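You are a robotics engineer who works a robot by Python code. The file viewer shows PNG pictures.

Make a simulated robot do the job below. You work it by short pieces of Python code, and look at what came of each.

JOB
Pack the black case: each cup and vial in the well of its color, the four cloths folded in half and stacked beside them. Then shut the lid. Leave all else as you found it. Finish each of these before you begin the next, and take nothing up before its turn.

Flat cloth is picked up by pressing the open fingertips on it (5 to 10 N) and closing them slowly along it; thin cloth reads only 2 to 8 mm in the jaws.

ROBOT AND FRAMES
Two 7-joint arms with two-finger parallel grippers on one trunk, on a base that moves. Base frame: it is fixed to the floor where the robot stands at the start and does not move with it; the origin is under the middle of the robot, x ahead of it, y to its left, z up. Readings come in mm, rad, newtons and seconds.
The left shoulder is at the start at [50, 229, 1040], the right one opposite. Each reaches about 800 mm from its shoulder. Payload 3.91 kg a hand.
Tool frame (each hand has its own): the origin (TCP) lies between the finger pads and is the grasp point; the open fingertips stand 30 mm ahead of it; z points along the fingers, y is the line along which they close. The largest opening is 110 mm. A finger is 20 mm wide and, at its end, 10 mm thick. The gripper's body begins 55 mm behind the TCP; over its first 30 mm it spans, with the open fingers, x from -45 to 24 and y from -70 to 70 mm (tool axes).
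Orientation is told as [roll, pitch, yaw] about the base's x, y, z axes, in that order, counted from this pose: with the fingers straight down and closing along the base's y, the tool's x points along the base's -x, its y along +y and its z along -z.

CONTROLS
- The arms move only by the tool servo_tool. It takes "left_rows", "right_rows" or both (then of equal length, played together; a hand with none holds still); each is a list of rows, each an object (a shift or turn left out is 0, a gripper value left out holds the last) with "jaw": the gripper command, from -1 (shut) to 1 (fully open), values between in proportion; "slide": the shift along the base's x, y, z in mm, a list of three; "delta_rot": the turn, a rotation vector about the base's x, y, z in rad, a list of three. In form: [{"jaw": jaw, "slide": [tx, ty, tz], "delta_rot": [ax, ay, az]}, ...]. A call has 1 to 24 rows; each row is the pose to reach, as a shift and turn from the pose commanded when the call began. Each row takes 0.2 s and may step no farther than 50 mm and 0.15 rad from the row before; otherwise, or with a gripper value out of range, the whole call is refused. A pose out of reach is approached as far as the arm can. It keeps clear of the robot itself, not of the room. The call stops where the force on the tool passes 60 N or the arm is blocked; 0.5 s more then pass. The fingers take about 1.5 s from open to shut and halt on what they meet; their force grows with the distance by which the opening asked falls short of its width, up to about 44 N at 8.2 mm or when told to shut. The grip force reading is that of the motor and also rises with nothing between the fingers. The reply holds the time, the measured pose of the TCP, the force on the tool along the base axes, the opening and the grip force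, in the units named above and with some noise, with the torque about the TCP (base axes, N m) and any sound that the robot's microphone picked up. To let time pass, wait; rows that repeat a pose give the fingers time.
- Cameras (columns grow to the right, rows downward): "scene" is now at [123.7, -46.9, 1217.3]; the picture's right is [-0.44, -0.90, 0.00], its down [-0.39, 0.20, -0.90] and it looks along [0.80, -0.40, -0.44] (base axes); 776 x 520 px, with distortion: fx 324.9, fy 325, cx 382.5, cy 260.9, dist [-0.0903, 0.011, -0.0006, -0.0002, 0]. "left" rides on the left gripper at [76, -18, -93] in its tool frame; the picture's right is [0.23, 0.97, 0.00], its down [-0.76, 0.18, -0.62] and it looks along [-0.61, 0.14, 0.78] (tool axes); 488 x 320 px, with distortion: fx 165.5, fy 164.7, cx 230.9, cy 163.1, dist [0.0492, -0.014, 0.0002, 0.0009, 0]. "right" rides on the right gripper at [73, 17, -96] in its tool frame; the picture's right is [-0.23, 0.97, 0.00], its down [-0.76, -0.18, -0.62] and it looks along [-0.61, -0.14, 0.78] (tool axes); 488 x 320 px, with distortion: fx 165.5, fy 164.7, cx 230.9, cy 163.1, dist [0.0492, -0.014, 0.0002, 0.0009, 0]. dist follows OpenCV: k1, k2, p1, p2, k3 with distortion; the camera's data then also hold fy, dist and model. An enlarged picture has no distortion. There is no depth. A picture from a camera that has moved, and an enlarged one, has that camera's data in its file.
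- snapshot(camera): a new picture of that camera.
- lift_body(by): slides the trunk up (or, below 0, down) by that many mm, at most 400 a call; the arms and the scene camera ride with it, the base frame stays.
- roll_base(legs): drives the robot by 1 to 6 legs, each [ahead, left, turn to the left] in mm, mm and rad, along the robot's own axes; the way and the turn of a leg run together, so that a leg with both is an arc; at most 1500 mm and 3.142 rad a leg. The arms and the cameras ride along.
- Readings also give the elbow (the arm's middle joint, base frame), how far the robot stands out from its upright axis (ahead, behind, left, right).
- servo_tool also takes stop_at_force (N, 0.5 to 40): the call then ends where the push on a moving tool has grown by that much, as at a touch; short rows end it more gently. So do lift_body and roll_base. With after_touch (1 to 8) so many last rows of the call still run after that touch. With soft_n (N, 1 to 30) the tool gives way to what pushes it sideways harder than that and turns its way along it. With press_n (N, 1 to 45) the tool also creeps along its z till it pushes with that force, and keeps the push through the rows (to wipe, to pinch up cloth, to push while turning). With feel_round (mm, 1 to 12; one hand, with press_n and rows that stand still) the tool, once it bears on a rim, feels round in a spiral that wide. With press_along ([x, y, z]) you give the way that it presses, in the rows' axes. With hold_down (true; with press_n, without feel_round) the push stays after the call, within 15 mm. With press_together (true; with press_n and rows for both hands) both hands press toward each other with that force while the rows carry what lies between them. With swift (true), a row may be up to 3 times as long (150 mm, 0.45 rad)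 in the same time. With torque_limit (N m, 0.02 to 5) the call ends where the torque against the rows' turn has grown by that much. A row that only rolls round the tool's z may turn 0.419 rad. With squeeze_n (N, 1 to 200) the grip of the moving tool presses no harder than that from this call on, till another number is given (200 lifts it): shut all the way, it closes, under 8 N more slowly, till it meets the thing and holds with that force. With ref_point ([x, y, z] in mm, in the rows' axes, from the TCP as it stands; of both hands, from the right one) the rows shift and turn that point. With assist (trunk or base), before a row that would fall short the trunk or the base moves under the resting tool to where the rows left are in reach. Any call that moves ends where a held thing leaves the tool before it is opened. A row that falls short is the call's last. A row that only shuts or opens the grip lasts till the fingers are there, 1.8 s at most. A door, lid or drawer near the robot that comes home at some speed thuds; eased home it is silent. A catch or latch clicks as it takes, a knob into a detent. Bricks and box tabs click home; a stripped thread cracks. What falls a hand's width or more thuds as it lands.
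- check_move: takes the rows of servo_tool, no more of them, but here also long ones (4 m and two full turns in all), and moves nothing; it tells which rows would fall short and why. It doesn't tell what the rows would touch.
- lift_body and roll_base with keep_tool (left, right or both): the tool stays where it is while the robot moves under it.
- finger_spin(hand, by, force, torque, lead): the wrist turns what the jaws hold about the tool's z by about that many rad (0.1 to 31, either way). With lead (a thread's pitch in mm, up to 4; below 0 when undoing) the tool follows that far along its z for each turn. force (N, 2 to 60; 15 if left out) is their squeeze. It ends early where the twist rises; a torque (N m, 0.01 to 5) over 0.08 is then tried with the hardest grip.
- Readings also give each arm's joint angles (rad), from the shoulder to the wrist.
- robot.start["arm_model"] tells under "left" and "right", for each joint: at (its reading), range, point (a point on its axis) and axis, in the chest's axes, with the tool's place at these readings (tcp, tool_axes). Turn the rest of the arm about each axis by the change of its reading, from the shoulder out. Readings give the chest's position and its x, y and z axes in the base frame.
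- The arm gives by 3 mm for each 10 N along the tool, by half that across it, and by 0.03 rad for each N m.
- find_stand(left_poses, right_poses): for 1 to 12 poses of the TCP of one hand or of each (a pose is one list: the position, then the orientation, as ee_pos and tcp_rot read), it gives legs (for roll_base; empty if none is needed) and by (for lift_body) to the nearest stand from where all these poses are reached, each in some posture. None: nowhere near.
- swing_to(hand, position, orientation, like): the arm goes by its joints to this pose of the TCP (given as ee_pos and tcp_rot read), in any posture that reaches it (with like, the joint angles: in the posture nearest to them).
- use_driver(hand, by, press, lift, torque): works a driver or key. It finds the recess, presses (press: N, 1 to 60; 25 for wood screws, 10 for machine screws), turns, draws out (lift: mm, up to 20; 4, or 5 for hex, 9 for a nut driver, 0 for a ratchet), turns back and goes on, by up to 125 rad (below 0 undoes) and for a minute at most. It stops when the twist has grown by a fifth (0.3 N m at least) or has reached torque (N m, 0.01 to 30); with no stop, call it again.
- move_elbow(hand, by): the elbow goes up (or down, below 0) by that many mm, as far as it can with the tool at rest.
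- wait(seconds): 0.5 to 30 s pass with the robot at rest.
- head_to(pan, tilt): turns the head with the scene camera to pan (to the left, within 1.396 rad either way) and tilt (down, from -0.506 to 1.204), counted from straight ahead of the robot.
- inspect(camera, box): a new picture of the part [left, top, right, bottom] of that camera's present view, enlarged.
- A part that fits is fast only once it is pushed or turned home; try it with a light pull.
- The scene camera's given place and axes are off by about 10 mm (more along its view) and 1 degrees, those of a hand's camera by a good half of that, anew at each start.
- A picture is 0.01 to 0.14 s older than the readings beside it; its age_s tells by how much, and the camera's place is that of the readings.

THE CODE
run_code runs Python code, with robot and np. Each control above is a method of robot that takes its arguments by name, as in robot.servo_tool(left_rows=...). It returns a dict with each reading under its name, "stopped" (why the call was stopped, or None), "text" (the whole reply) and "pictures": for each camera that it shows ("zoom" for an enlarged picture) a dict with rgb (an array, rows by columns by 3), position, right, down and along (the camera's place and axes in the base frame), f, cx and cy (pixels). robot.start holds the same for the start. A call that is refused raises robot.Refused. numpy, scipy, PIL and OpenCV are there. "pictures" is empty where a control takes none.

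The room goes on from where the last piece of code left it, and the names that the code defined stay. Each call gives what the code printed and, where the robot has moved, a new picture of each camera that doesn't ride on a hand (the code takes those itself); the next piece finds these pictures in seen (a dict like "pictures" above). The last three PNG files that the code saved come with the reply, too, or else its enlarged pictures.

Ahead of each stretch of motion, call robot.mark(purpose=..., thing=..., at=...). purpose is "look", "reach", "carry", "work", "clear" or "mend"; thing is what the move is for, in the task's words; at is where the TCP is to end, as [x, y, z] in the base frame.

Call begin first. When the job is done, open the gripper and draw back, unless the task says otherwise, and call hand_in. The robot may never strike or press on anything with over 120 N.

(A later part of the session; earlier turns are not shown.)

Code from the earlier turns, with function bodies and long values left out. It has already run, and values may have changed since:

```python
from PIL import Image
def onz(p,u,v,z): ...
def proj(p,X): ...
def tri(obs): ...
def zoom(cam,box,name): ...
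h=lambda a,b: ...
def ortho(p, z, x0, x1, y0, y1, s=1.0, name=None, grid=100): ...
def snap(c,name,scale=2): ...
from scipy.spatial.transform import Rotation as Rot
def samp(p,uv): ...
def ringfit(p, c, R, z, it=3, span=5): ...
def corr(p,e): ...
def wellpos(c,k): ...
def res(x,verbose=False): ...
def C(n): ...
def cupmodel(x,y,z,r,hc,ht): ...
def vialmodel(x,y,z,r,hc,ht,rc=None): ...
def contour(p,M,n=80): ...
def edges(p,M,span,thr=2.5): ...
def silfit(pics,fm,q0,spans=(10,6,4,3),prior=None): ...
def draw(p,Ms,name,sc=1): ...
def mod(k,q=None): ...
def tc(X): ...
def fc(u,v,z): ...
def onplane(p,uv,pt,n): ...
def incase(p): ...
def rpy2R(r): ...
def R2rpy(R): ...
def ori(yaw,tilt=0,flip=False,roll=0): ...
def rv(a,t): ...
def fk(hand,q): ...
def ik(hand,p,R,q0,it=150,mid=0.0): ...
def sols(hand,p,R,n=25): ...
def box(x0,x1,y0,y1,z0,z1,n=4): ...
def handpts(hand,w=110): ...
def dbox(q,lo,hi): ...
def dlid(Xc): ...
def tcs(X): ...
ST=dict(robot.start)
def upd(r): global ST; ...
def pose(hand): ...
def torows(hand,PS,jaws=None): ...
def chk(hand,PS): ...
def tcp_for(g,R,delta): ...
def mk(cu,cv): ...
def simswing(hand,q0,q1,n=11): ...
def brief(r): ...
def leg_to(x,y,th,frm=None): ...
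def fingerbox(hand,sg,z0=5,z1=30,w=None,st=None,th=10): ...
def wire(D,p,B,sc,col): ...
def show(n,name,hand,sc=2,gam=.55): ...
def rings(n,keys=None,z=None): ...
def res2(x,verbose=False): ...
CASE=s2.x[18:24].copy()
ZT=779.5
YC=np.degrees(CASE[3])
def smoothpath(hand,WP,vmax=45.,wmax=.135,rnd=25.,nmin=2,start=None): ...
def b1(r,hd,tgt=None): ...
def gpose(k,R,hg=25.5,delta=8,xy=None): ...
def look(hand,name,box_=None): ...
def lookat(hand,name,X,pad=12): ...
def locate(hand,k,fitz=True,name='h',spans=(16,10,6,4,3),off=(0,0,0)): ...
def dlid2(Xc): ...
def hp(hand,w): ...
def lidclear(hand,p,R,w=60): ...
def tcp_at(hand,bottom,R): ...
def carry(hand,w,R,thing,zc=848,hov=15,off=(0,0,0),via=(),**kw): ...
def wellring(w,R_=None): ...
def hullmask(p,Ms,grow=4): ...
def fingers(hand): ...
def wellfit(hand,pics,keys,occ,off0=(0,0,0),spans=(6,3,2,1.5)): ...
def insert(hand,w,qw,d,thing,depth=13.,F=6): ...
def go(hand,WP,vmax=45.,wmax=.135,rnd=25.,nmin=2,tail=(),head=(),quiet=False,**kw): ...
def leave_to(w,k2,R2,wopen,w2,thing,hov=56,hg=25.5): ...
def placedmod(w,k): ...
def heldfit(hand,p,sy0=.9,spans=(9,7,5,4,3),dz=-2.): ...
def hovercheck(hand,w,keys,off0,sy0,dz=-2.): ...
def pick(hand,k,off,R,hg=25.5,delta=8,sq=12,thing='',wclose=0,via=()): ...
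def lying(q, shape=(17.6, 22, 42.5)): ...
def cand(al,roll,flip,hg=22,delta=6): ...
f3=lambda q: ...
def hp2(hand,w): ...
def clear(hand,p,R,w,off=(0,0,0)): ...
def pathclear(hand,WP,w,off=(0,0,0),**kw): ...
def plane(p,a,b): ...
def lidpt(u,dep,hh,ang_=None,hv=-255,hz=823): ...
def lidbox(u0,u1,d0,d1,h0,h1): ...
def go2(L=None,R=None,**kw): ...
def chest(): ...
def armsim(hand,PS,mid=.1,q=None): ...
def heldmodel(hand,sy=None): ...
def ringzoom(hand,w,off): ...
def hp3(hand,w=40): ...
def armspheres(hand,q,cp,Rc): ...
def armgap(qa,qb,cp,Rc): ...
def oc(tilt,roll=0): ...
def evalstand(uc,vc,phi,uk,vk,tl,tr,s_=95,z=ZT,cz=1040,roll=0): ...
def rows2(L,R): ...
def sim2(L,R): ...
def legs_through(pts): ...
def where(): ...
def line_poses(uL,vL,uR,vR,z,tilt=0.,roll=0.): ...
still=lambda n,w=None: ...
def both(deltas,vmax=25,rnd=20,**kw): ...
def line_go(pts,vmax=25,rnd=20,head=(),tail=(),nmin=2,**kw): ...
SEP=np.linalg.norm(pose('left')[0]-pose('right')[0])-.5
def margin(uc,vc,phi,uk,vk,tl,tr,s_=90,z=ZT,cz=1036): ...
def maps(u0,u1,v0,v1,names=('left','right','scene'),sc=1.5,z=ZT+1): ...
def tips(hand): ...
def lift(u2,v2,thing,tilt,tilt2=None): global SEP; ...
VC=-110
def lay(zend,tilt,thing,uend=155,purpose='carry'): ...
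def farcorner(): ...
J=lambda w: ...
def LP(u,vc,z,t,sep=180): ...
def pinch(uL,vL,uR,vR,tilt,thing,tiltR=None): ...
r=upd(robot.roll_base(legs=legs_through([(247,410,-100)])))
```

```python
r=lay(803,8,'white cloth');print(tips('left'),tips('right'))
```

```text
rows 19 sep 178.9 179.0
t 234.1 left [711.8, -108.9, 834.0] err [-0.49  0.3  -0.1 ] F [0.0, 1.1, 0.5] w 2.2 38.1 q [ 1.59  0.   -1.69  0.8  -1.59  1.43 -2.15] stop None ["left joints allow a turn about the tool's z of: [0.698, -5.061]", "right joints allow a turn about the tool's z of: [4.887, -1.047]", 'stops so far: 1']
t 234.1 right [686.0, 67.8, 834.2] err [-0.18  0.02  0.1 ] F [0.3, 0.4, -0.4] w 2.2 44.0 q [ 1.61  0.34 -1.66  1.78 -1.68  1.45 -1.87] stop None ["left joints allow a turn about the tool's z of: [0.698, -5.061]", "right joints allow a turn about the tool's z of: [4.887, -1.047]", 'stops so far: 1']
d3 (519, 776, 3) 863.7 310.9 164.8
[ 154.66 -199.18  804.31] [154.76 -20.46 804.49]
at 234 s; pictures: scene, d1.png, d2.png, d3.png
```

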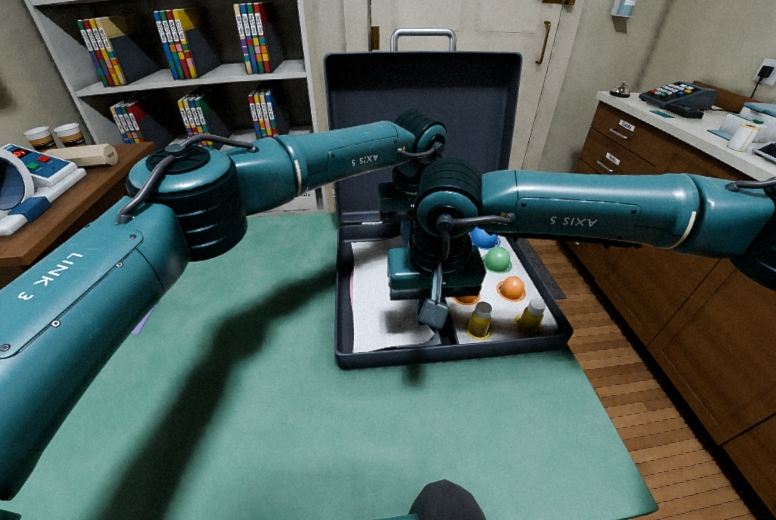

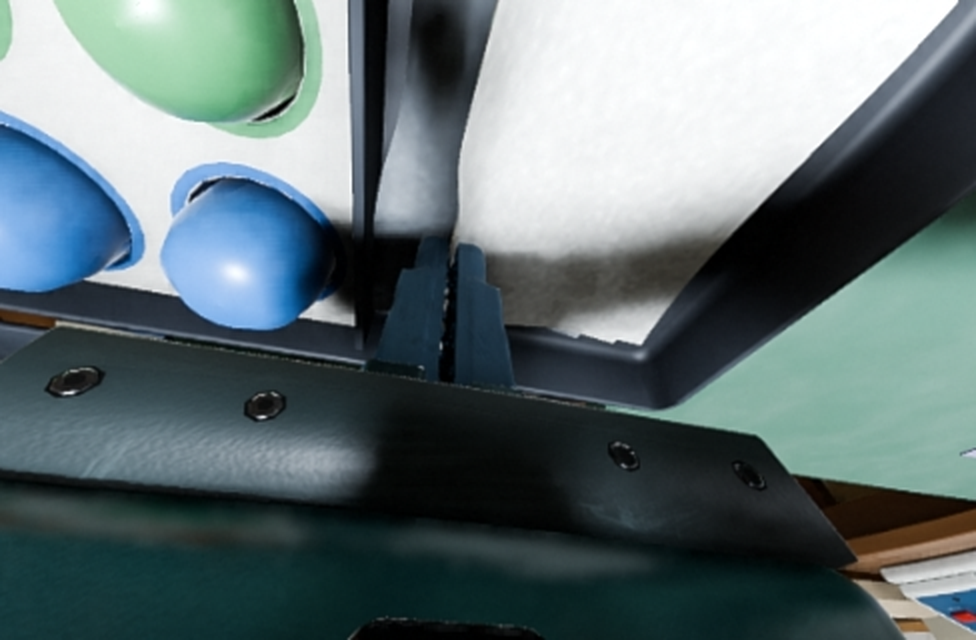

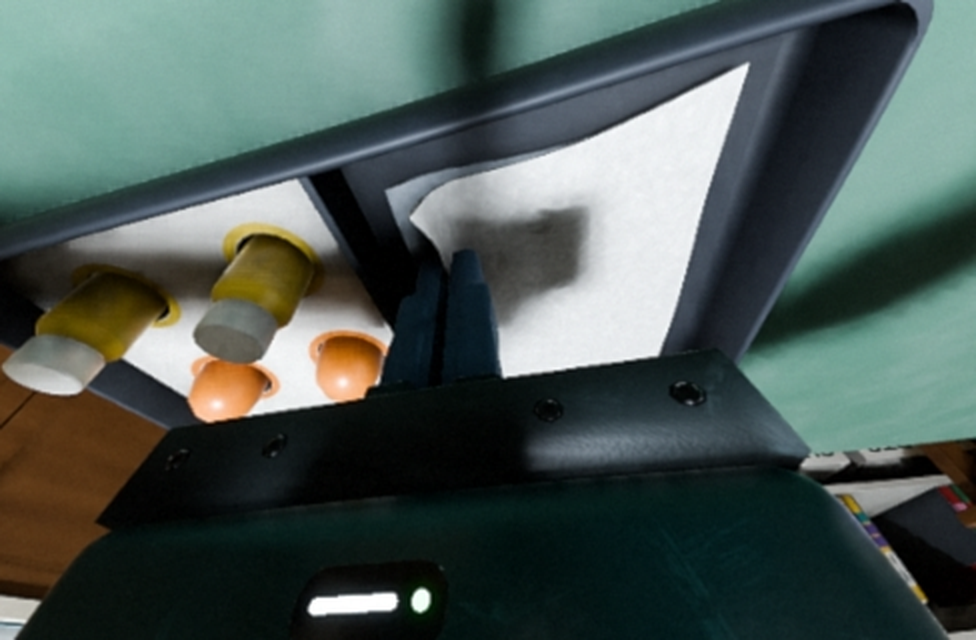

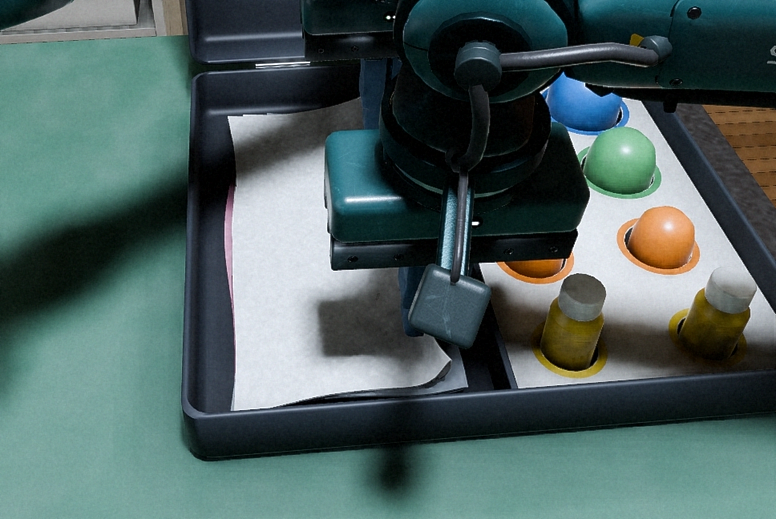

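```python
p=look('left','h',[255,125,345,195]);ortho(incase(p),794,190,290,-265,-185,6,'o1',grid=10)
p=look('left','h',[270,150,335,190]);Image.fromarray((255*(p['rgb']/255.)**.7).astype('u1')).resize((976,642),Image.LANCZOS).save('d1.png')
p=look('right','h',[320,10,400,75]);Image.fromarray(p['rgb']).resize((976,642),Image.LANCZOS).save('d2.png')
```

```text
at 234 s; pictures: o1.png, d1.png, d2.png
```

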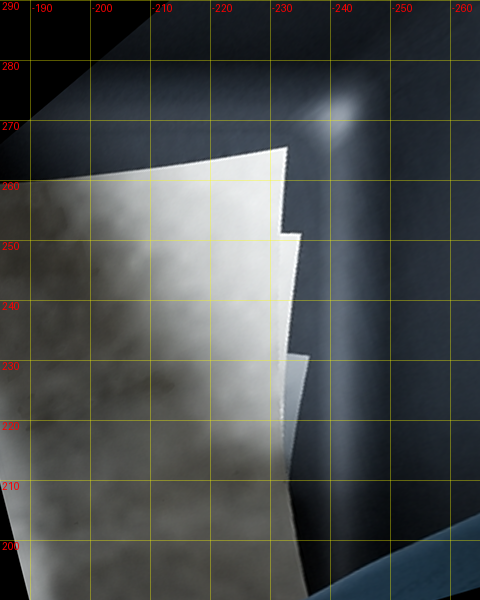

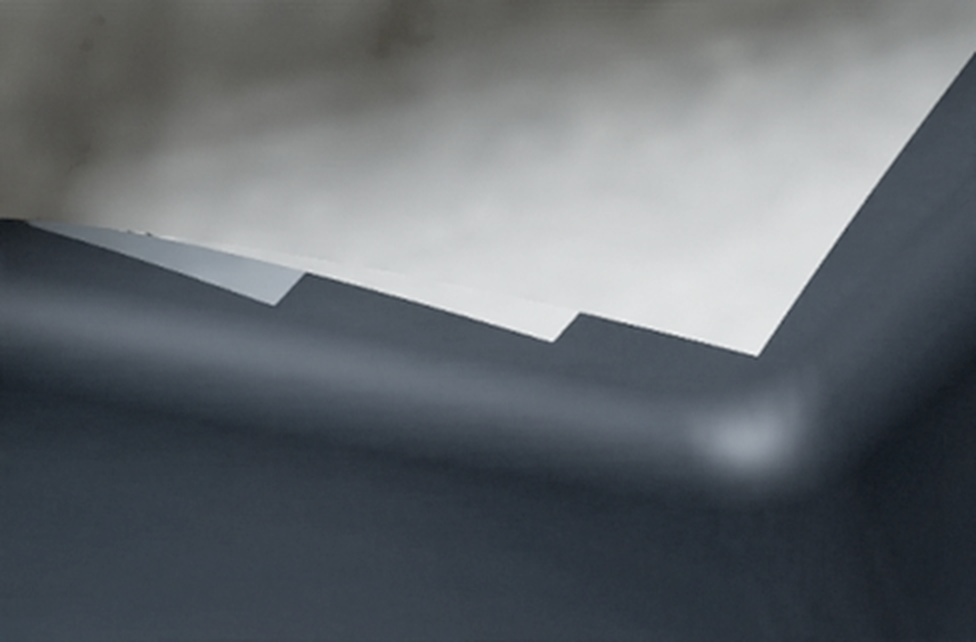

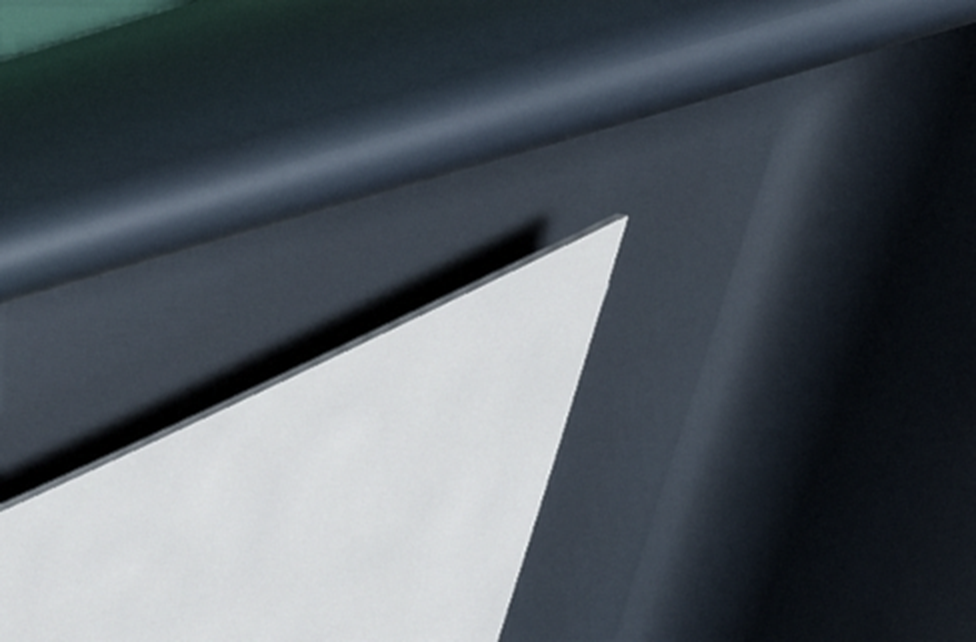

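```python
am=robot.start['arm_model']
for hd in('left','right'):
    j=am[hd]; print(hd,[x['range'] for x in j['joints']] if 'joints' in j else j)
for uc,vc in((538,404),(545,412),(555,425)):
  for phi in(-5,0,4,8):
    for t in(8,12,16,20):
        e,Q,g=margin(uc,vc,phi,722,-179,t,t,s_=88)
        if e<3: print(uc,vc,phi,t,round(e,1),round(g),Q[0].round(2),Q[1].round(2));break
```

```text
left {'at': [2.27853, 0.19303, -1.73852, 1.37253, -0.89029, 1.69122, -1.9696], 'range': [[-1.15192, 2.96706], [-0.40143, 2.56563], [-2.56563, 2.56563], [0.03491, 2.51327], [-2.86234, 2.86234], [-2.00713, 2.00713], [-3.00197, 3.00197]], 'point': [[50.0, 164.6, 0.0], [50.0, 229.0, 0.0], [119.4, 246.8, 59.3], [286.2, 269.1, 197.7], [337.7, 189.3, 221.9], [418.1, 3.4, 246.8], [418.3, 3.4, 191.8]], 'axis': [[0.0, -1.0, 0.0], [-0.6501, 0.0, 0.7599], [-0.7457, -0.1919, -0.638], [0.6166, 0.1638, -0.77], [-0.3942, 0.9109, -0.1219], [0.9176, 0.3975, 0.0023], [-0.0029, 0.0008, 1.0]], 'slides': [False, False, False, False, False, False, False], 'tcp': [418.7, 3.3, 56.8], 'tool_axes': [[-0.9999, -0.01, -0.0028], [-0.01, 0.9999, -0.0008], [0.0029, -0.0008, -1.0]]}
right {'at': [-0.11205, 2.26055, 0.59516, 1.55666, -0.84107, 1.92475, -2.76844], 'range': [[-1.15192, 2.96706], [-0.40143, 2.56563], [-2.56563, 2.56563], [0.03491, 2.51327], [-2.86234, 2.86234], [-2.00713, 2.00713], [-3.00197, 3.00197]], 'point': [[50.0, -164.6, 0.0], [50.0, -229.0, 0.0], [56.6, -300.7, 58.8], [89.5, -461.0, 202.8], [174.4, -443.3, 248.5], [352.3, -372.8, 319.1], [352.4, -372.9, 264.1]], 'axis': [[0.0, -1.0, 0.0], [-0.9937, 0.0, 0.1119], [0.0712, -0.7714, 0.6324], [-0.4856, 0.527, 0.6975], [0.8722, 0.3458, 0.346], [-0.3676, 0.93, -0.0028], [0.0005, -0.0028, -1.0]], 'slides': [False, False, False, False, False, False, False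], 'tcp': [352.4, -373.3, 129.1], 'tool_axes': [[-1.0, -0.0033, -0.0005], [-0.0033, 1.0, -0.0028], [0.0005, -0.0028, -1.0]]}
538 404 0 16 2.7 -1 [ 1.62  0.36 -1.86  0.92 -1.52  1.14 -2.55] [ 1.52 -0.37 -1.67  0.91 -1.83  1.4  -1.82]
538 404 4 8 0.2 -43 [ 1.53 -0.01 -1.77  0.29 -1.42  1.34 -2.91] [ 1.56 -0.31 -1.72  0.85 -1.61  1.41 -1.89]
538 404 8 12 0.4 -47 [ 1.52 -0.11 -1.77  0.22 -1.44  1.28 -2.94] [ 1.59 -0.18 -1.75  1.05 -1.67  1.38 -1.74]
545 412 0 16 0.1 7 [ 1.61  0.31 -1.85  0.85 -1.51  1.15 -2.58] [ 1.57 -0.37 -1.76  0.9  -1.72  1.34 -1.83]
545 412 4 12 0.1 -26 [ 1.56  0.06 -1.81  0.46 -1.43  1.25 -2.81] [ 1.58 -0.28 -1.75  0.94 -1.67  1.37 -1.83]
545 412 8 16 0.1 -29 [ 1.54 -0.03 -1.8   0.42 -1.46  1.19 -2.82] [ 1.6  -0.16 -1.78  1.12 -1.73  1.35 -1.69]
555 425 0 12 0.1 -21 [ 1.56  0.14 -1.82  0.5  -1.43  1.25 -2.77] [ 1.54 -0.37 -1.71  0.79 -1.7   1.38 -1.96]
555 425 4 16 0.1 -22 [ 1.55  0.05 -1.81  0.47 -1.46  1.18 -2.77] [ 1.59 -0.24 -1.77  1.   -1.72  1.34 -1.79]
555 425 8 20 0.1 -25 [ 1.54 -0.05 -1.81  0.42 -1.49  1.11 -2.78] [ 1.62 -0.12 -1.81  1.17 -1.79  1.32 -1.65]
at 234 s; pictures: none, as the robot has not moved
```

```python
for st in((530,408,-10),(535,408,-7)):
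    for t in(0,4,8): evalstand(*st,640,-179,t,t,90,cz=1036)
    for uk,vk in((612,-179),(600,-150),(590,-130),(570,-110)): evalstand(*st,uk,vk,0,0,90,cz=1036)
    evalstand(*st,520,-130,0,0,90,cz=1036)
```

```text
(530, 408, -10, 640, -179, 0, 0) gap 15 L 0 [ 1.56  0.25 -1.77  0.54 -1.4   1.46 -2.69] R 81 [ 1.51 -0.37 -1.62  0.61 -1.59  1.51 -2.21]
(530, 408, -10, 640, -179, 4, 4) gap 15 L 0 [ 1.59  0.34 -1.79  0.73 -1.44  1.38 -2.58] R 50 [ 1.52 -0.37 -1.64  0.73 -1.63  1.47 -2.13]
(530, 408, -10, 640, -179, 8, 8) gap 24 L 0 [ 1.6   0.41 -1.81  0.88 -1.49  1.3  -2.49] R 24 [ 1.53 -0.37 -1.66  0.84 -1.68  1.42 -2.05]
(530, 408, -10, 612, -179, 0, 0) gap -3 L 0 [ 1.52  0.16 -1.6   0.44 -1.56  1.51 -2.69] R 6 [ 1.52 -0.37 -1.65  0.75 -1.56  1.5  -2.18]
(530, 408, -10, 600, -150, 0, 0) gap 28 L 0 [ 1.59  0.29 -1.8   0.78 -1.4   1.43 -2.49] R 0 [ 1.61 -0.27 -1.77  1.02 -1.43  1.41 -2.04]
(530, 408, -10, 590, -130, 0, 0) gap 36 L 0 [ 1.61  0.34 -1.81  0.94 -1.4   1.41 -2.39] R 0 [ 1.65 -0.2  -1.8   1.18 -1.4   1.37 -1.96]
(530, 408, -10, 570, -110, 0, 0) gap 36 L 0 [ 1.62  0.34 -1.82  1.04 -1.41  1.4  -2.29] R 0 [ 1.68 -0.12 -1.82  1.35 -1.41  1.34 -1.88]
(530, 408, -10, 520, -130, 0, 0) gap 36 L 0 [ 1.58  0.12 -1.79  0.71 -1.39  1.44 -2.39] R 0 [ 1.68  0.01 -1.83  1.39 -1.41  1.34 -1.97]
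(535, 408, -7, 640, -179, 0, 0) gap -27 L 1 [ 1.51  0.04 -1.56  0.21 -1.59  1.51 -2.84] R 8 [ 1.52 -0.37 -1.65  0.73 -1.56  1.5  -2.15]
(535, 408, -7, 640, -179, 4, 4) gap 1 L 0 [ 1.57  0.2  -1.78  0.57 -1.43  1.39 -2.65] R 0 [ 1.58 -0.34 -1.75  0.85 -1.51  1.41 -2.07]
(535, 408, -7, 640, -179, 8, 8) gap 18 L 0 [ 1.59  0.28 -1.8   0.75 -1.48  1.31 -2.55] R 0 [ 1.6  -0.31 -1.77  0.96 -1.56  1.36 -1.99]
(535, 408, -7, 612, -179, 0, 0) gap -13 L 6 [ 1.51  0.06 -1.58  0.34 -1.58  1.5  -2.73] R 0 [ 1.59 -0.28 -1.76  0.88 -1.43  1.43 -2.12]
(535, 408, -7, 600, -150, 0, 0) gap 17 L 0 [ 1.57  0.16 -1.78  0.63 -1.4   1.45 -2.56] R 0 [ 1.64 -0.18 -1.8   1.12 -1.4   1.38 -1.99]
(535, 408, -7, 590, -130, 0, 0) gap 35 L 0 [ 1.6   0.22 -1.8   0.81 -1.4   1.43 -2.44] R 0 [ 1.66 -0.12 -1.81  1.26 -1.4   1.36 -1.91]
(535, 408, -7, 570, -110, 0, 0) gap 36 L 0 [ 1.61  0.23 -1.81  0.93 -1.4   1.41 -2.34] R 0 [ 1.69 -0.03 -1.83  1.42 -1.41  1.33 -1.84]
(535, 408, -7, 520, -130, 0, 0) gap 29 L 0 [ 1.56 -0.03 -1.78  0.52 -1.4   1.46 -2.48] R 0 [ 1.69  0.1  -1.84  1.46 -1.42  1.33 -1.93]
at 234 s; pictures: none, as the robot has not moved
```

```python
evalstand(535,408,-5,632,-49,0,0,90,cz=1036)
def carried(X,R_,stand):
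    """pose (base frame) that becomes (X,R_) once the base has driven to stand=(u,v,heading)."""
    x,y,t=ST['robot x, y, heading'];B=fc(stand[0],stand[1],0);th=CASE[3]+np.radians(stand[2])
    Rz=Rot.from_euler('z',t-th).as_matrix()
    return Rz@(X-np.array([B[0],B[1],0]))+np.array([x,y,0]),Rz@R_
Rv=ori(YC-90,0)
SP=(533,409,-95)
tl=carried(fc(810,-85,915),Rv,SP);tr=carried(fc(645,-85,925),Rv,SP);print(tc(tl[0]),tc(tr[0]))
a1=LP(154,VC,838,8,SEP);a2=LP(185,VC,882,4,SEP)
Lw=dict(WP=[(*a1[0],16),(*a2[0],44),(fc(380,-195,925),a2[0][1],44),(*tl,44)],vmax=34,rnd=18,head=[16])
Rw=dict(WP=[(*a1[1],16),(*a2[1],44),(fc(255,-25,925),a2[1][1],44),(*tr,44)],vmax=20,rnd=18,head=[16])
sim2(Lw,Rw);
PL,PR=rows2(Lw,Rw)
for a,b in zip(PL,PR): print(tc(a[0]).round(),tc(b[0]).round())
```

```text
(535, 408, -5, 632, -49, 0, 0) gap 36 L 0 [ 1.67  0.49 -1.84  1.38 -1.44  1.36 -2.18] R 0 [ 1.71 -0.15 -1.82  1.5  -1.41  1.31 -1.61]
[ 481.02 -109.63  915.  ] [316.68 -94.9  925.  ]
15 rows; gap [33, 34, 38, 42, 38, 37, 43, 50, 48, 36, 24, 37, 9, 16, 19] ik 0.0 0.0 forearm-lid 123.0 215.0
[ 155. -195.  834.] [155. -16. 834.]
[ 154. -195.  852.] [155. -16. 845.]
[ 163. -196.  882.] [156. -16. 864.]
[ 183. -197.  906.] [163. -17. 882.]
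[ 213. -197.  914.] [175. -18. 898.]
[ 246. -197.  916.] [189. -19. 910.]
[ 278. -196.  919.] [207. -20. 916.]
[ 311. -196.  921.] [226. -22. 920.]
[ 344. -195.  923.] [245. -25. 923.]
[ 376. -193.  924.] [262. -34. 925.]
[ 402. -176.  923.] [275. -48. 925.]
[ 427. -155.  920.] [288. -63. 925.]
[ 452. -134.  918.] [302. -78. 925.]
[ 471. -118.  916.] [311. -89. 925.]
[ 481. -110.  915.] [317. -95. 925.]
at 234 s; pictures: none, as the robot has not moved
```

```python
tl=carried(fc(820,-85,915),Rv,SP);tr=carried(fc(635,-85,925),Rv,SP)
Lw=dict(WP=[(*a1[0],16),(*a2[0],30),(fc(400,-195,925),a2[0][1],30),(*tl,30)],vmax=34,rnd=18,head=[16])
Rw=dict(WP=[(*a1[1],16),(*a2[1],30),(fc(250,-25,925),a2[1][1],30),(*tr,30)],vmax=19,rnd=18,head=[16])
A_,B_=sim2(Lw,Rw);cp,Rc=chest();assert min(armgap(a[:7],b[:7],cp,Rc) for a,b in zip(A_,B_))>20
robot.mark(purpose='clear',thing='white cloth',at=tl[0].tolist())
go2(Lw,Rw)
snap('right','d2');zoom('scene',[300,200,520,390],'d3');maps(100,300,-270,50,names=('right','scene'),sc=2,z=792)
```

```text
16 rows; gap [33, 34, 38, 44, 40, 44, 54, 52, 52, 55, 54, 60, 41, 44, 44, 39] ik 0.0 0.0 forearm-lid 123.0 215.0
t 238.6 left [1032.2, 23.3, 915.0] err [-0.11 -0.37  0.  ] F [-0.2, 0.4, 0.1] w 30.1 0.1 q [ 1.77  1.06 -1.61  1.68 -1.46  1.69 -2.42] stop None ["left joints allow a turn about the tool's z of: [0.524, -5.411]", "right joints allow a turn about the tool's z of: [5.061, -0.873]", 'stops so far: 1']
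t 238.6 right [848.2, 13.2, 926.0] err [0.59 0.08 1.  ] F [0.4, 0.5, -0.2] w 30.1 0.1 q [ 1.74 -0.32 -1.54  0.78 -1.45  1.67 -2.12] stop None ["left joints allow a turn about the tool's z of: [0.524, -5.411]", "right joints allow a turn about the tool's z of: [5.061, -0.873]", 'stops so far: 1']
d3 (519, 776, 3) 863.7 310.9 164.8
at 239 s; pictures: scene, d2.png, d3.png, o1.png
```

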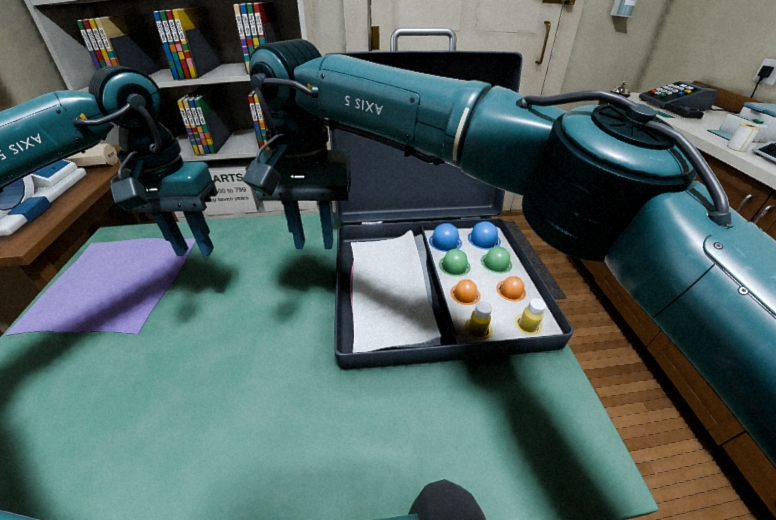

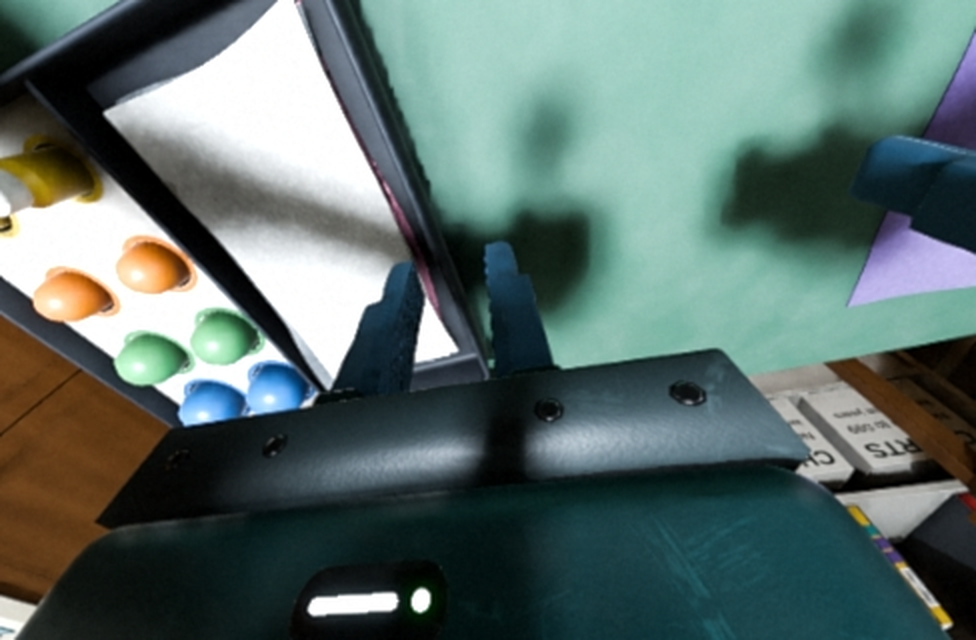

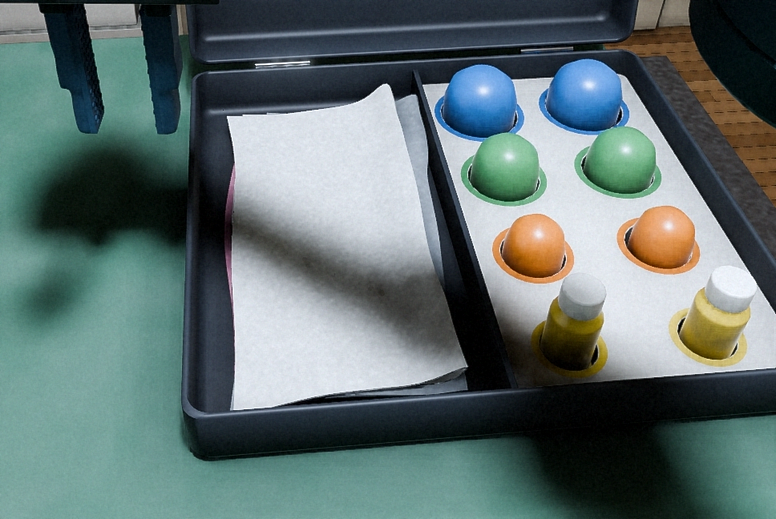

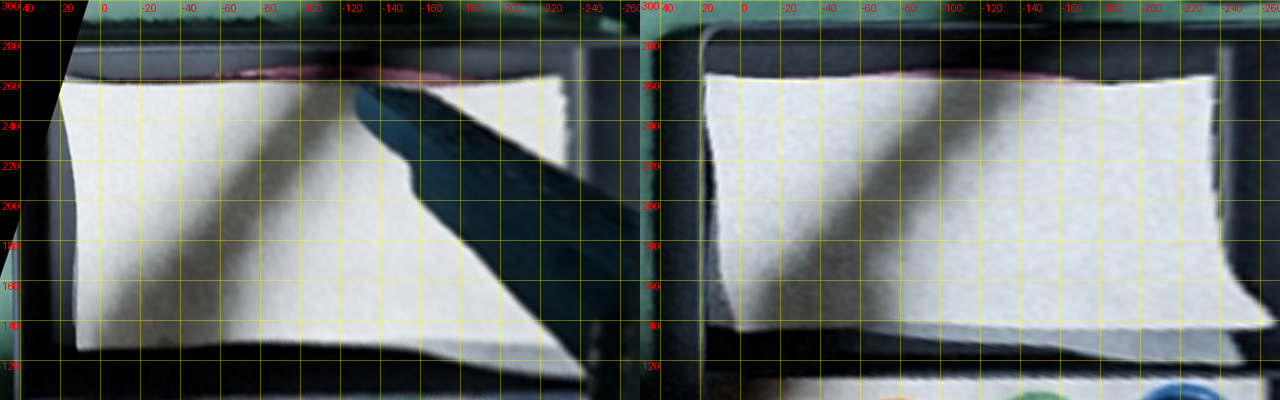

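```python
p=look('scene','h',[385,215,440,255]);Image.fromarray(p['rgb']).save('d1.png');pa=p
p=look('scene','h',[395,315,450,355]);Image.fromarray(p['rgb']).save('d2.png')
snap('left','d3')
```

```text
at 239 s; pictures: d1.png, d2.png, d3.png
```

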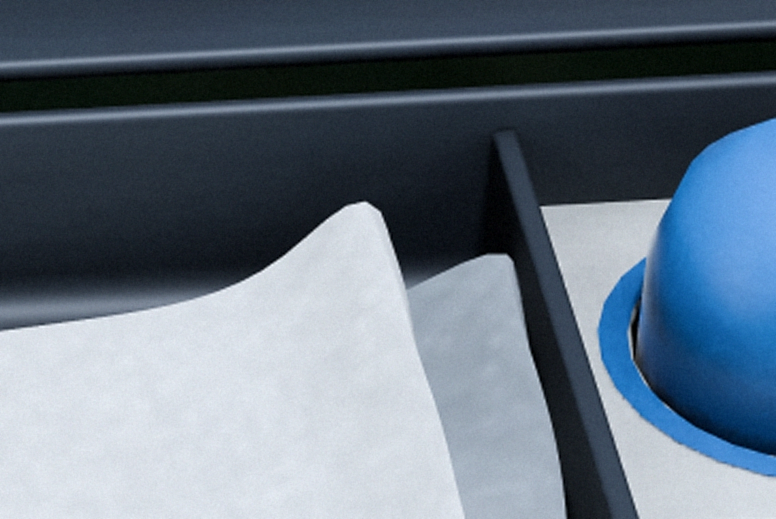

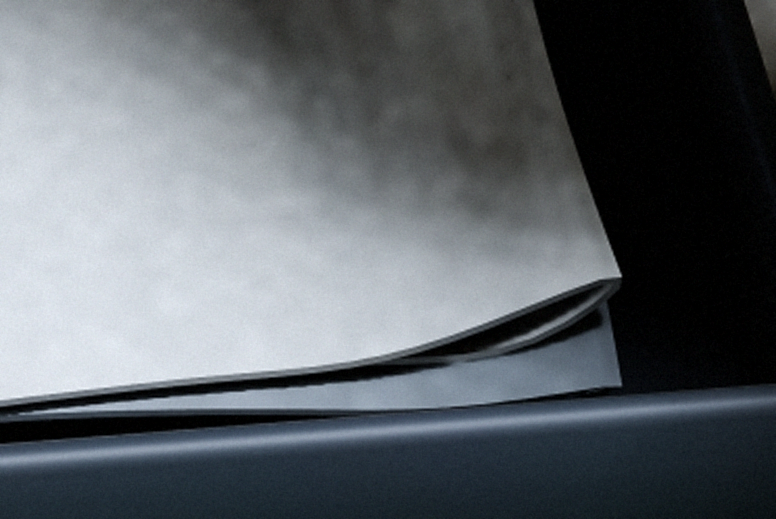

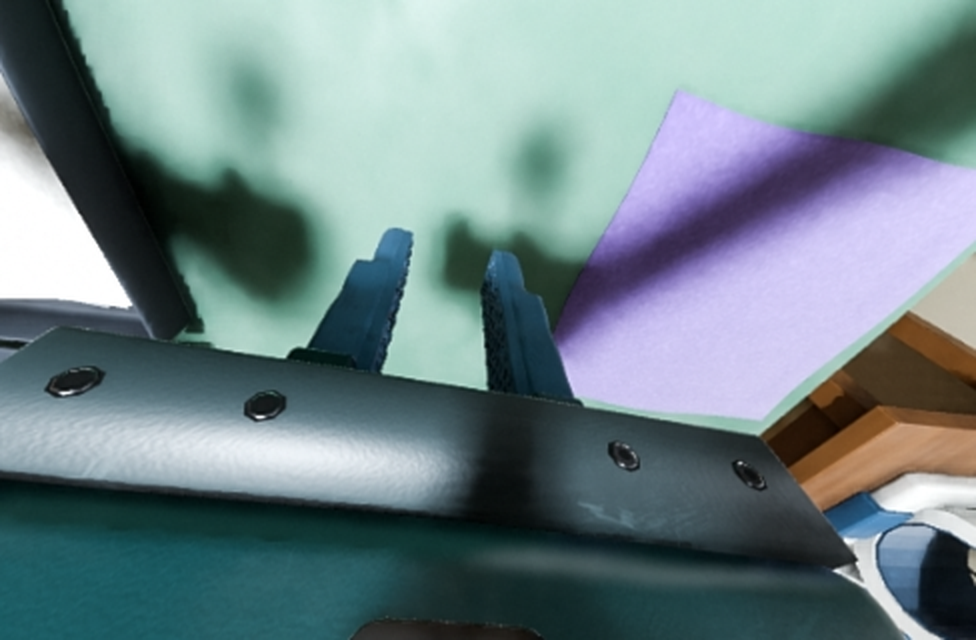

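```python
robot.mark(purpose='reach',thing='purple cloth',at=fc(820,-85,915).tolist())
r=upd(robot.roll_base(legs=legs_through([(528,411,-95)])));print(r['stopped'],r['clock']);where()
maps(560,890,-340,0,sc=1.5)
```

```text
None 241.7
base [527.35 413.61] -94.0 chest [ 526.76  415.11 1035.2 ] -94.1 L [823.02 -75.67 915.1 ] R [638.74 -79.12 925.5 ]
at 242 s; pictures: scene, o1.png
```

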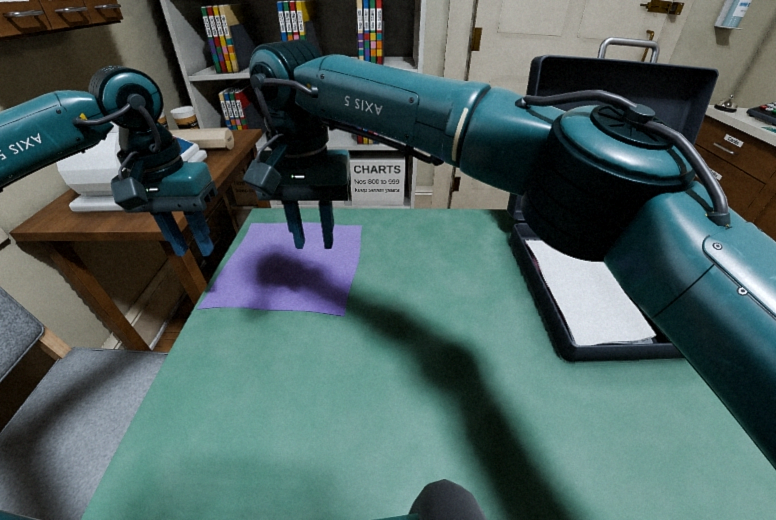

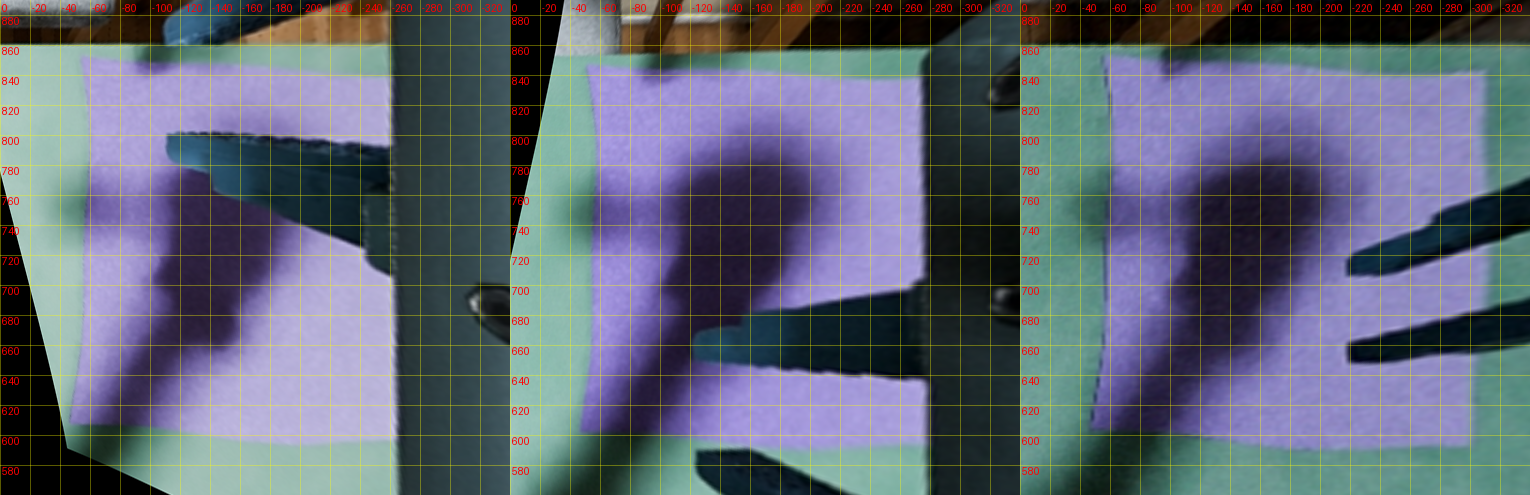

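```python
pL=fc(818,-84,ZT+33);pR=fc(636,-80,ZT+33)
Lw=dict(WP=[(pL+[0,0,35],Rv,30),(pL,Rv,30)],vmax=26,nmin=6);Rw=dict(WP=[(pR+[0,0,35],Rv,30),(pR,Rv,30)],vmax=26,nmin=6)
A_,B_=sim2(Lw,Rw);cp,Rc=chest();assert min(armgap(a[:7],b[:7],cp,Rc) for a,b in zip(A_,B_))>20
robot.mark(purpose='reach',thing='purple cloth',at=pL.tolist())
go2(Lw,Rw)
D=fc(-90,132,0)-fc(0,0,0)
robot.mark(purpose='work',thing='purple cloth',at=(pL+D-[0,0,3]).tolist())
r=upd(robot.servo_tool(left_rows=still(3),right_rows=still(3),press_n=4,press_along=[0,0,-1]));b1(r,'left');b1(r,'right')
assert r['left_force'][2]>2 and r['right_force'][2]>2
w=np.r_[.35,.7,np.ones(8),.7,.35];s=np.cumsum(w)/w.sum()
rows=[{'slide':(D*k).tolist()} for k in s]
print(robot.check_move(left_rows=rows,right_rows=rows)['text'][:200])
r=upd(robot.servo_tool(left_rows=rows,right_rows=rows,press_n=4,press_along=[0,0,-1]));b1(r,'left');b1(r,'right')
print(tips('left'),tips('right'))
maps(470,800,-210,130,sc=1.5)
```

```text
6 rows; gap [38, 38, 37, 36, 36, 36] ik 0.0 0.0 forearm-lid 568.0 364.0
t 243.3 left [1352.1, 97.6, 812.4] err [ 0.15 -0.03 -0.1 ] F [-0.3, 0.5, 0.2] w 30.1 0.1 q [ 1.57  1.04 -1.67  1.67 -1.58  1.47 -2.44] stop None ["left joints allow a turn about the tool's z of: [0.524, -5.411]", "right joints allow a turn about the tool's z of: [5.061, -0.873]", 'stops so far: 1']
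t 243.3 right [1171.3, 75.6, 812.7] err [-0.02  0.57  0.2 ] F [0.4, 0.6, -0.5] w 30.1 0.0 q [ 1.54 -0.3  -1.66  0.83 -1.54  1.49 -2.08] stop None ["left joints allow a turn about the tool's z of: [0.524, -5.411]", "right joints allow a turn about the tool's z of: [5.061, -0.873]", 'stops so far: 1']
t 244.1 left [1352.0, 97.9, 811.0]  F [0.0, 0.3, 3.2] w 30.1 0.0 q [ 1.57  1.04 -1.67  1.67 -1.58  1.47 -2.44] stop None ["left joints allow a turn about the tool's z of: [0.524, -5.411]", "right joints allow a turn about the tool's z of: [5.061, -0.873]", 'stops so far: 1']
t 244.1 right [1171.0, 75.7, 810.0]  F [0.4, 0.4, 5.2] w 30.1 0.0 q [ 1.54 -0.3  -1.66  0.83 -1.55  1.49 -2.08] stop None ["left joints allow a turn about the tool's z of: [0.524, -5.411]", "right joints allow a turn about the tool's z of: [5.061, -0.873]", 'stops so far: 1']
every row is in reach
t 247.0 left [1245.6, 213.4, 810.8]  F [2.2, -2.8, 5.1] w 30.2 0.0 q [ 1.54  1.08 -1.66  2.23 -1.66  1.49 -1.92] stop None ["left joints allow a turn about the tool's z of: [1.047, -4.887]", "right joints allow a turn about the tool's z of: [4.538, -1.396]", 'stops so far: 1']
t 247.0 right [1064.7, 191.5, 809.9]  F [2.6, -2.2, 3.8] w 29.9 0.0 q [ 1.58  0.14 -1.69  1.78 -1.6   1.45 -1.57] stop None ["left joints allow a turn about the tool's z of: [1.047, -4.887]", "right joints allow a turn about the tool's z of: [4.538, -1.396]", 'stops so far: 1']
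[729.8  45.9 780.8] [547.58  50.57 779.9 ]
at 247 s; pictures: scene, o1.png
```

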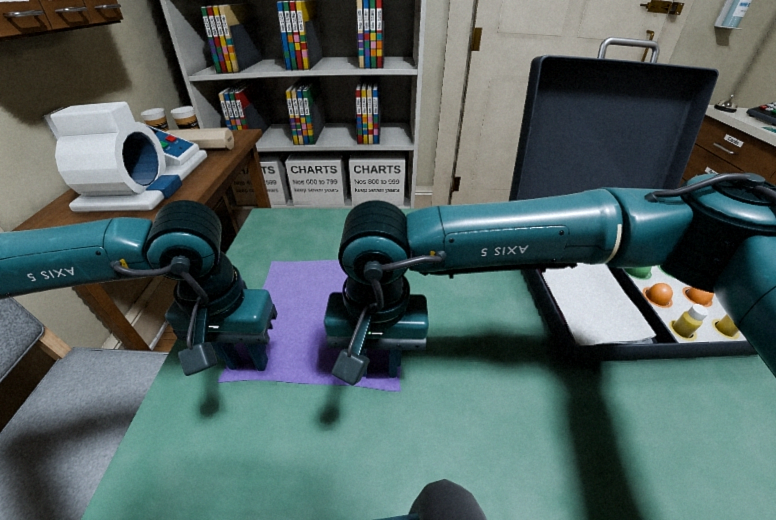

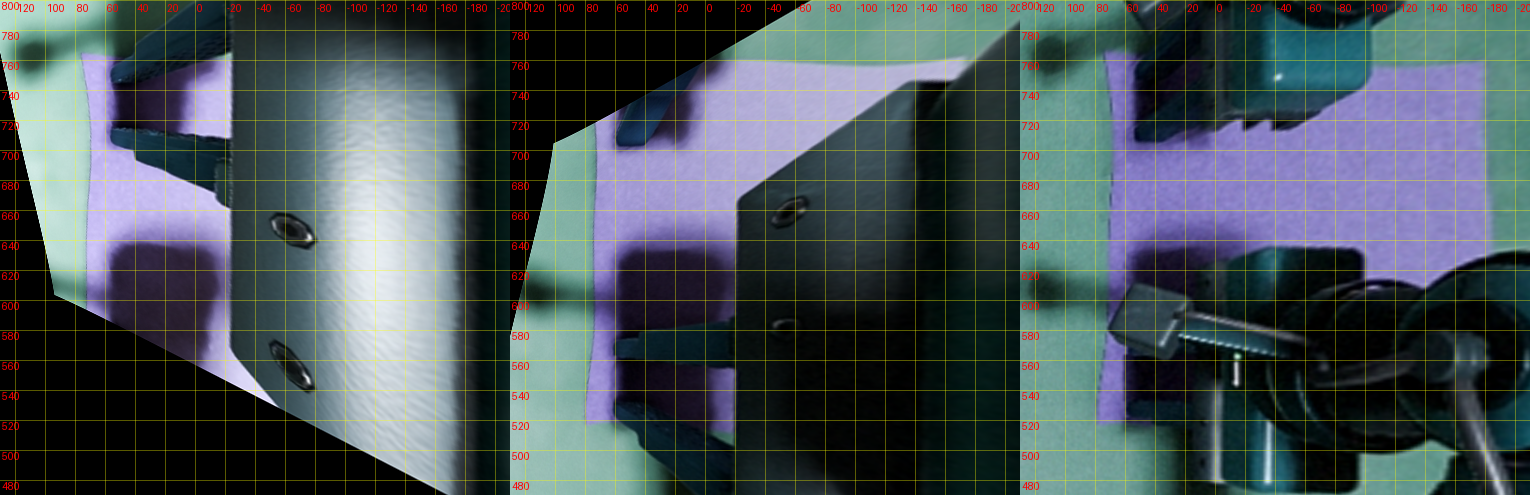

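```python
(pL,RL),(pR,RR)=line_poses(635.5,-141,640,39,ZT+55,0)
pl,Rl_=pose('left');pr,Rr2=pose('right')
Lw=dict(WP=[(pl+[0,0,30],Rl_,30),(fc(728,-110,ZT+90),RL,44),(pL,RL,44)],vmax=32,rnd=22)
Rw=dict(WP=[(pr+[0,0,30],Rr2,30),(fc(552,50,ZT+90),RR,44),(pR,RR,44)],vmax=16,rnd=18)
A_,B_=sim2(Lw,Rw);cp,Rc=chest();g=min(armgap(a[:7],b[:7],cp,Rc) for a,b in zip(A_,B_));print(g)
PL,PR=rows2(Lw,Rw)
for a,b in zip(PL,PR): print(tc(a[0]).round(),tc(b[0]).round())
if g>20:
    robot.mark(purpose='reach',thing='purple cloth',at=pL.tolist())
    go2(Lw,Rw);maps(470,800,-210,130,sc=1.5)
```

```text
11 rows; gap [36, 36, 34, 41, 58, 49, 38, 40, 27, 33, 36] ik 0.0 0.0 forearm-lid 382.0 360.0
27.09156963391875
[730.  46. 827.] [548.  51. 818.]
[730.  30. 843.] [548.  51. 834.]
[729.   2. 849.] [549.  51. 849.]
[729. -28. 854.] [553.  50. 861.]
[729. -57. 860.] [563.  49. 868.]
[728. -86. 865.] [577.  47. 868.]
[ 720. -109.  868.] [592.  45. 867.]
[ 696. -121.  868.] [607.  43. 866.]
[ 668. -130.  866.] [623.  41. 865.]
[ 647. -137.  865.] [634.  40. 865.]
[ 635. -141.  864.] [640.  39. 864.]
t 249.9 left [1177.7, 17.0, 862.4] err [-2.02  2.39 -2.1 ] F [0.1, 0.7, 0.0] w 44.2 0.1 q [ 1.62  0.5  -1.59  1.34 -1.52  1.58 -2.25] stop None ["left joints allow a turn about the tool's z of: [0.698, -5.236]", "right joints allow a turn about the tool's z of: [4.887, -1.396]", 'stops so far: 1']
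t 249.9 right [1156.2, 195.3, 861.6] err [-1.71  1.96 -2.9 ] F [0.1, 0.4, -0.3] w 44.2 0.1 q [ 1.65 -0.15 -1.59  1.44 -1.48  1.55 -1.6 ] stop None ["left joints allow a turn about the tool's z of: [0.698, -5.236]", "right joints allow a turn about the tool's z of: [4.887, -1.396]", 'stops so far: 1']
at 250 s; pictures: scene, o1.png
```

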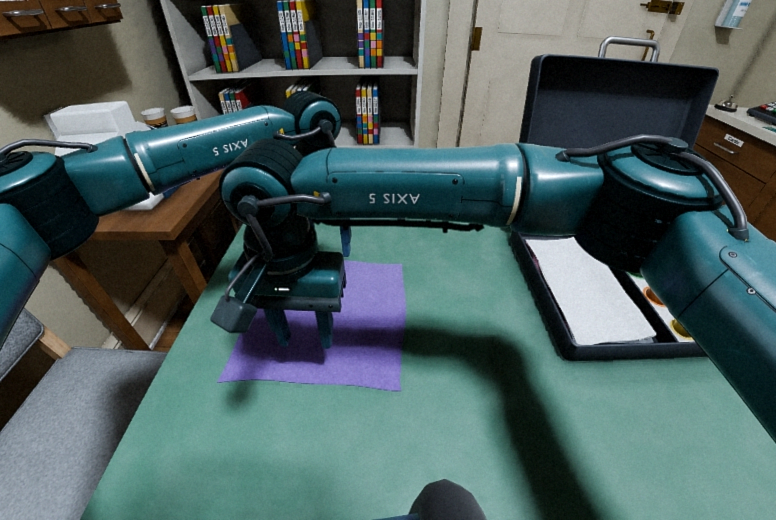

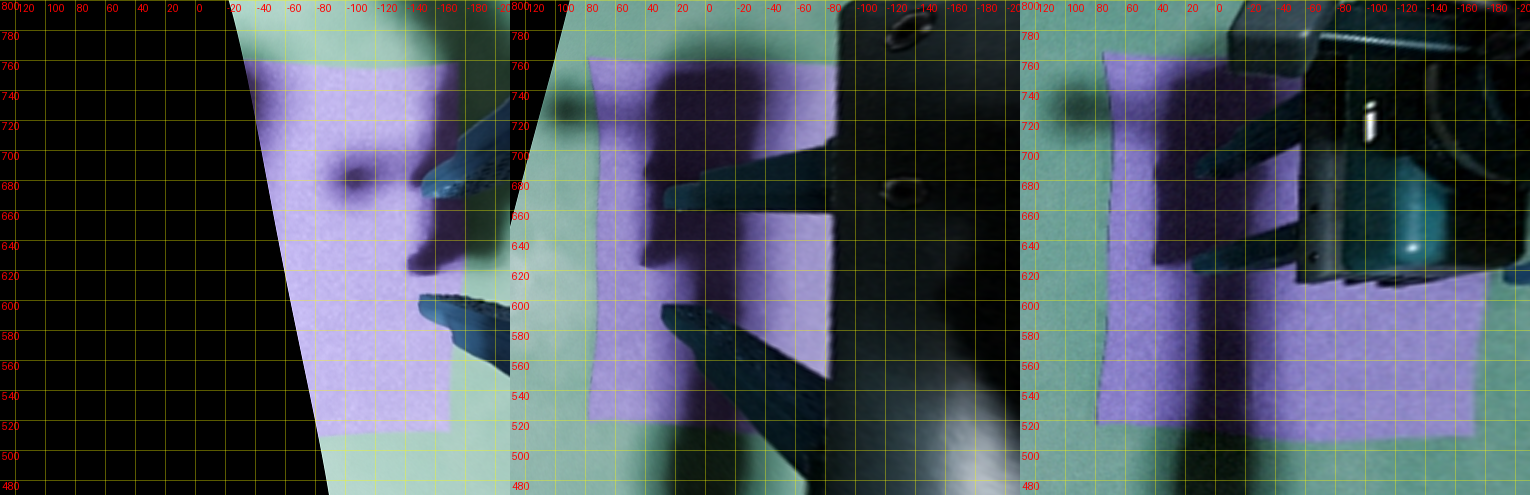

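```python
(pL,RL),(pR,RR)=line_poses(637.5,-139,640,41,ZT+5,0)
robot.mark(purpose='reach',thing='purple cloth',at=pL.tolist())
go2(dict(WP=[(pL,RL,44)],vmax=22),dict(WP=[(pR,RR,44)],vmax=22))
robot.mark(purpose='work',thing='purple cloth',at=(pL-[0,0,5]).tolist())
r=upd(robot.servo_tool(left_rows=still(4),right_rows=still(4),press_n=7,press_along=[0,0,-1]));b1(r,'left');b1(r,'right')
assert r['left_force'][2]>3.5 and r['right_force'][2]>3.5
cl=[{'jaw':w/55-1} for w in(39,34,29,24,19,14,7,0,0)]
r=upd(robot.servo_tool(left_rows=cl,right_rows=cl,press_n=7,press_along=[0,0,-1]));b1(r,'left');b1(r,'right')
snap('left','d1');snap('right','d2');print(tips('left'),tips('right'));maps(470,800,-210,130,sc=1.5)
```

```text
t 251.2 left [1181.5, 16.7, 814.8] err [ 0.09 -0.18  0.3 ] F [-0.3, 0.5, 0.2] w 44.2 0.0 q [ 1.54  0.5  -1.62  1.34 -1.58  1.51 -2.24] stop None ["left joints allow a turn about the tool's z of: [0.698, -5.236]", "right joints allow a turn about the tool's z of: [4.538, -1.396]", 'stops so far: 1']
t 251.2 right [1157.6, 194.4, 815.2] err [-0.02 -0.92  0.7 ] F [0.1, 0.4, -0.1] w 44.2 0.1 q [ 1.58 -0.16 -1.66  1.43 -1.55  1.48 -1.61] stop None ["left joints allow a turn about the tool's z of: [0.698, -5.236]", "right joints allow a turn about the tool's z of: [4.538, -1.396]", 'stops so far: 1']
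t 252.3 left [1181.5, 17.2, 810.7]  F [0.6, 0.9, 7.8] w 44.2 0.1 q [ 1.54  0.5  -1.62  1.34 -1.59  1.5  -2.24] stop None ["left joints allow a turn about the tool's z of: [0.698, -5.236]", "right joints allow a turn about the tool's z of: [4.538, -1.396]", 'stops so far: 1']
t 252.3 right [1157.5, 194.6, 809.6]  F [-0.6, 0.7, 8.9] w 44.2 0.2 q [ 1.57 -0.16 -1.68  1.42 -1.56  1.47 -1.61] stop None ["left joints allow a turn about the tool's z of: [0.698, -5.236]", "right joints allow a turn about the tool's z of: [4.538, -1.396]", 'stops so far: 1']
t 255.9 left [1180.9, 17.0, 810.8]  F [-0.8, 2.9, 7.4] w 2.2 41.5 q [ 1.54  0.5  -1.62  1.34 -1.58  1.5  -2.24] stop None ["left joints allow a turn about the tool's z of: [0.698, -5.236]", "right joints allow a turn about the tool's z of: [4.538, -1.396]", 'stops so far: 1']
t 255.9 right [1157.5, 194.3, 809.6]  F [0.1, -1.5, 6.2] w 2.2 29.3 q [ 1.57 -0.16 -1.68  1.43 -1.56  1.47 -1.61] stop None ["left joints allow a turn about the tool's z of: [0.698, -5.236]", "right joints allow a turn about the tool's z of: [4.538, -1.396]", 'stops so far: 1']
[ 637.01 -138.81  780.8 ] [639.68  40.01 779.6 ]
at 256 s; pictures: scene, d1.png, d2.png, o1.png
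```

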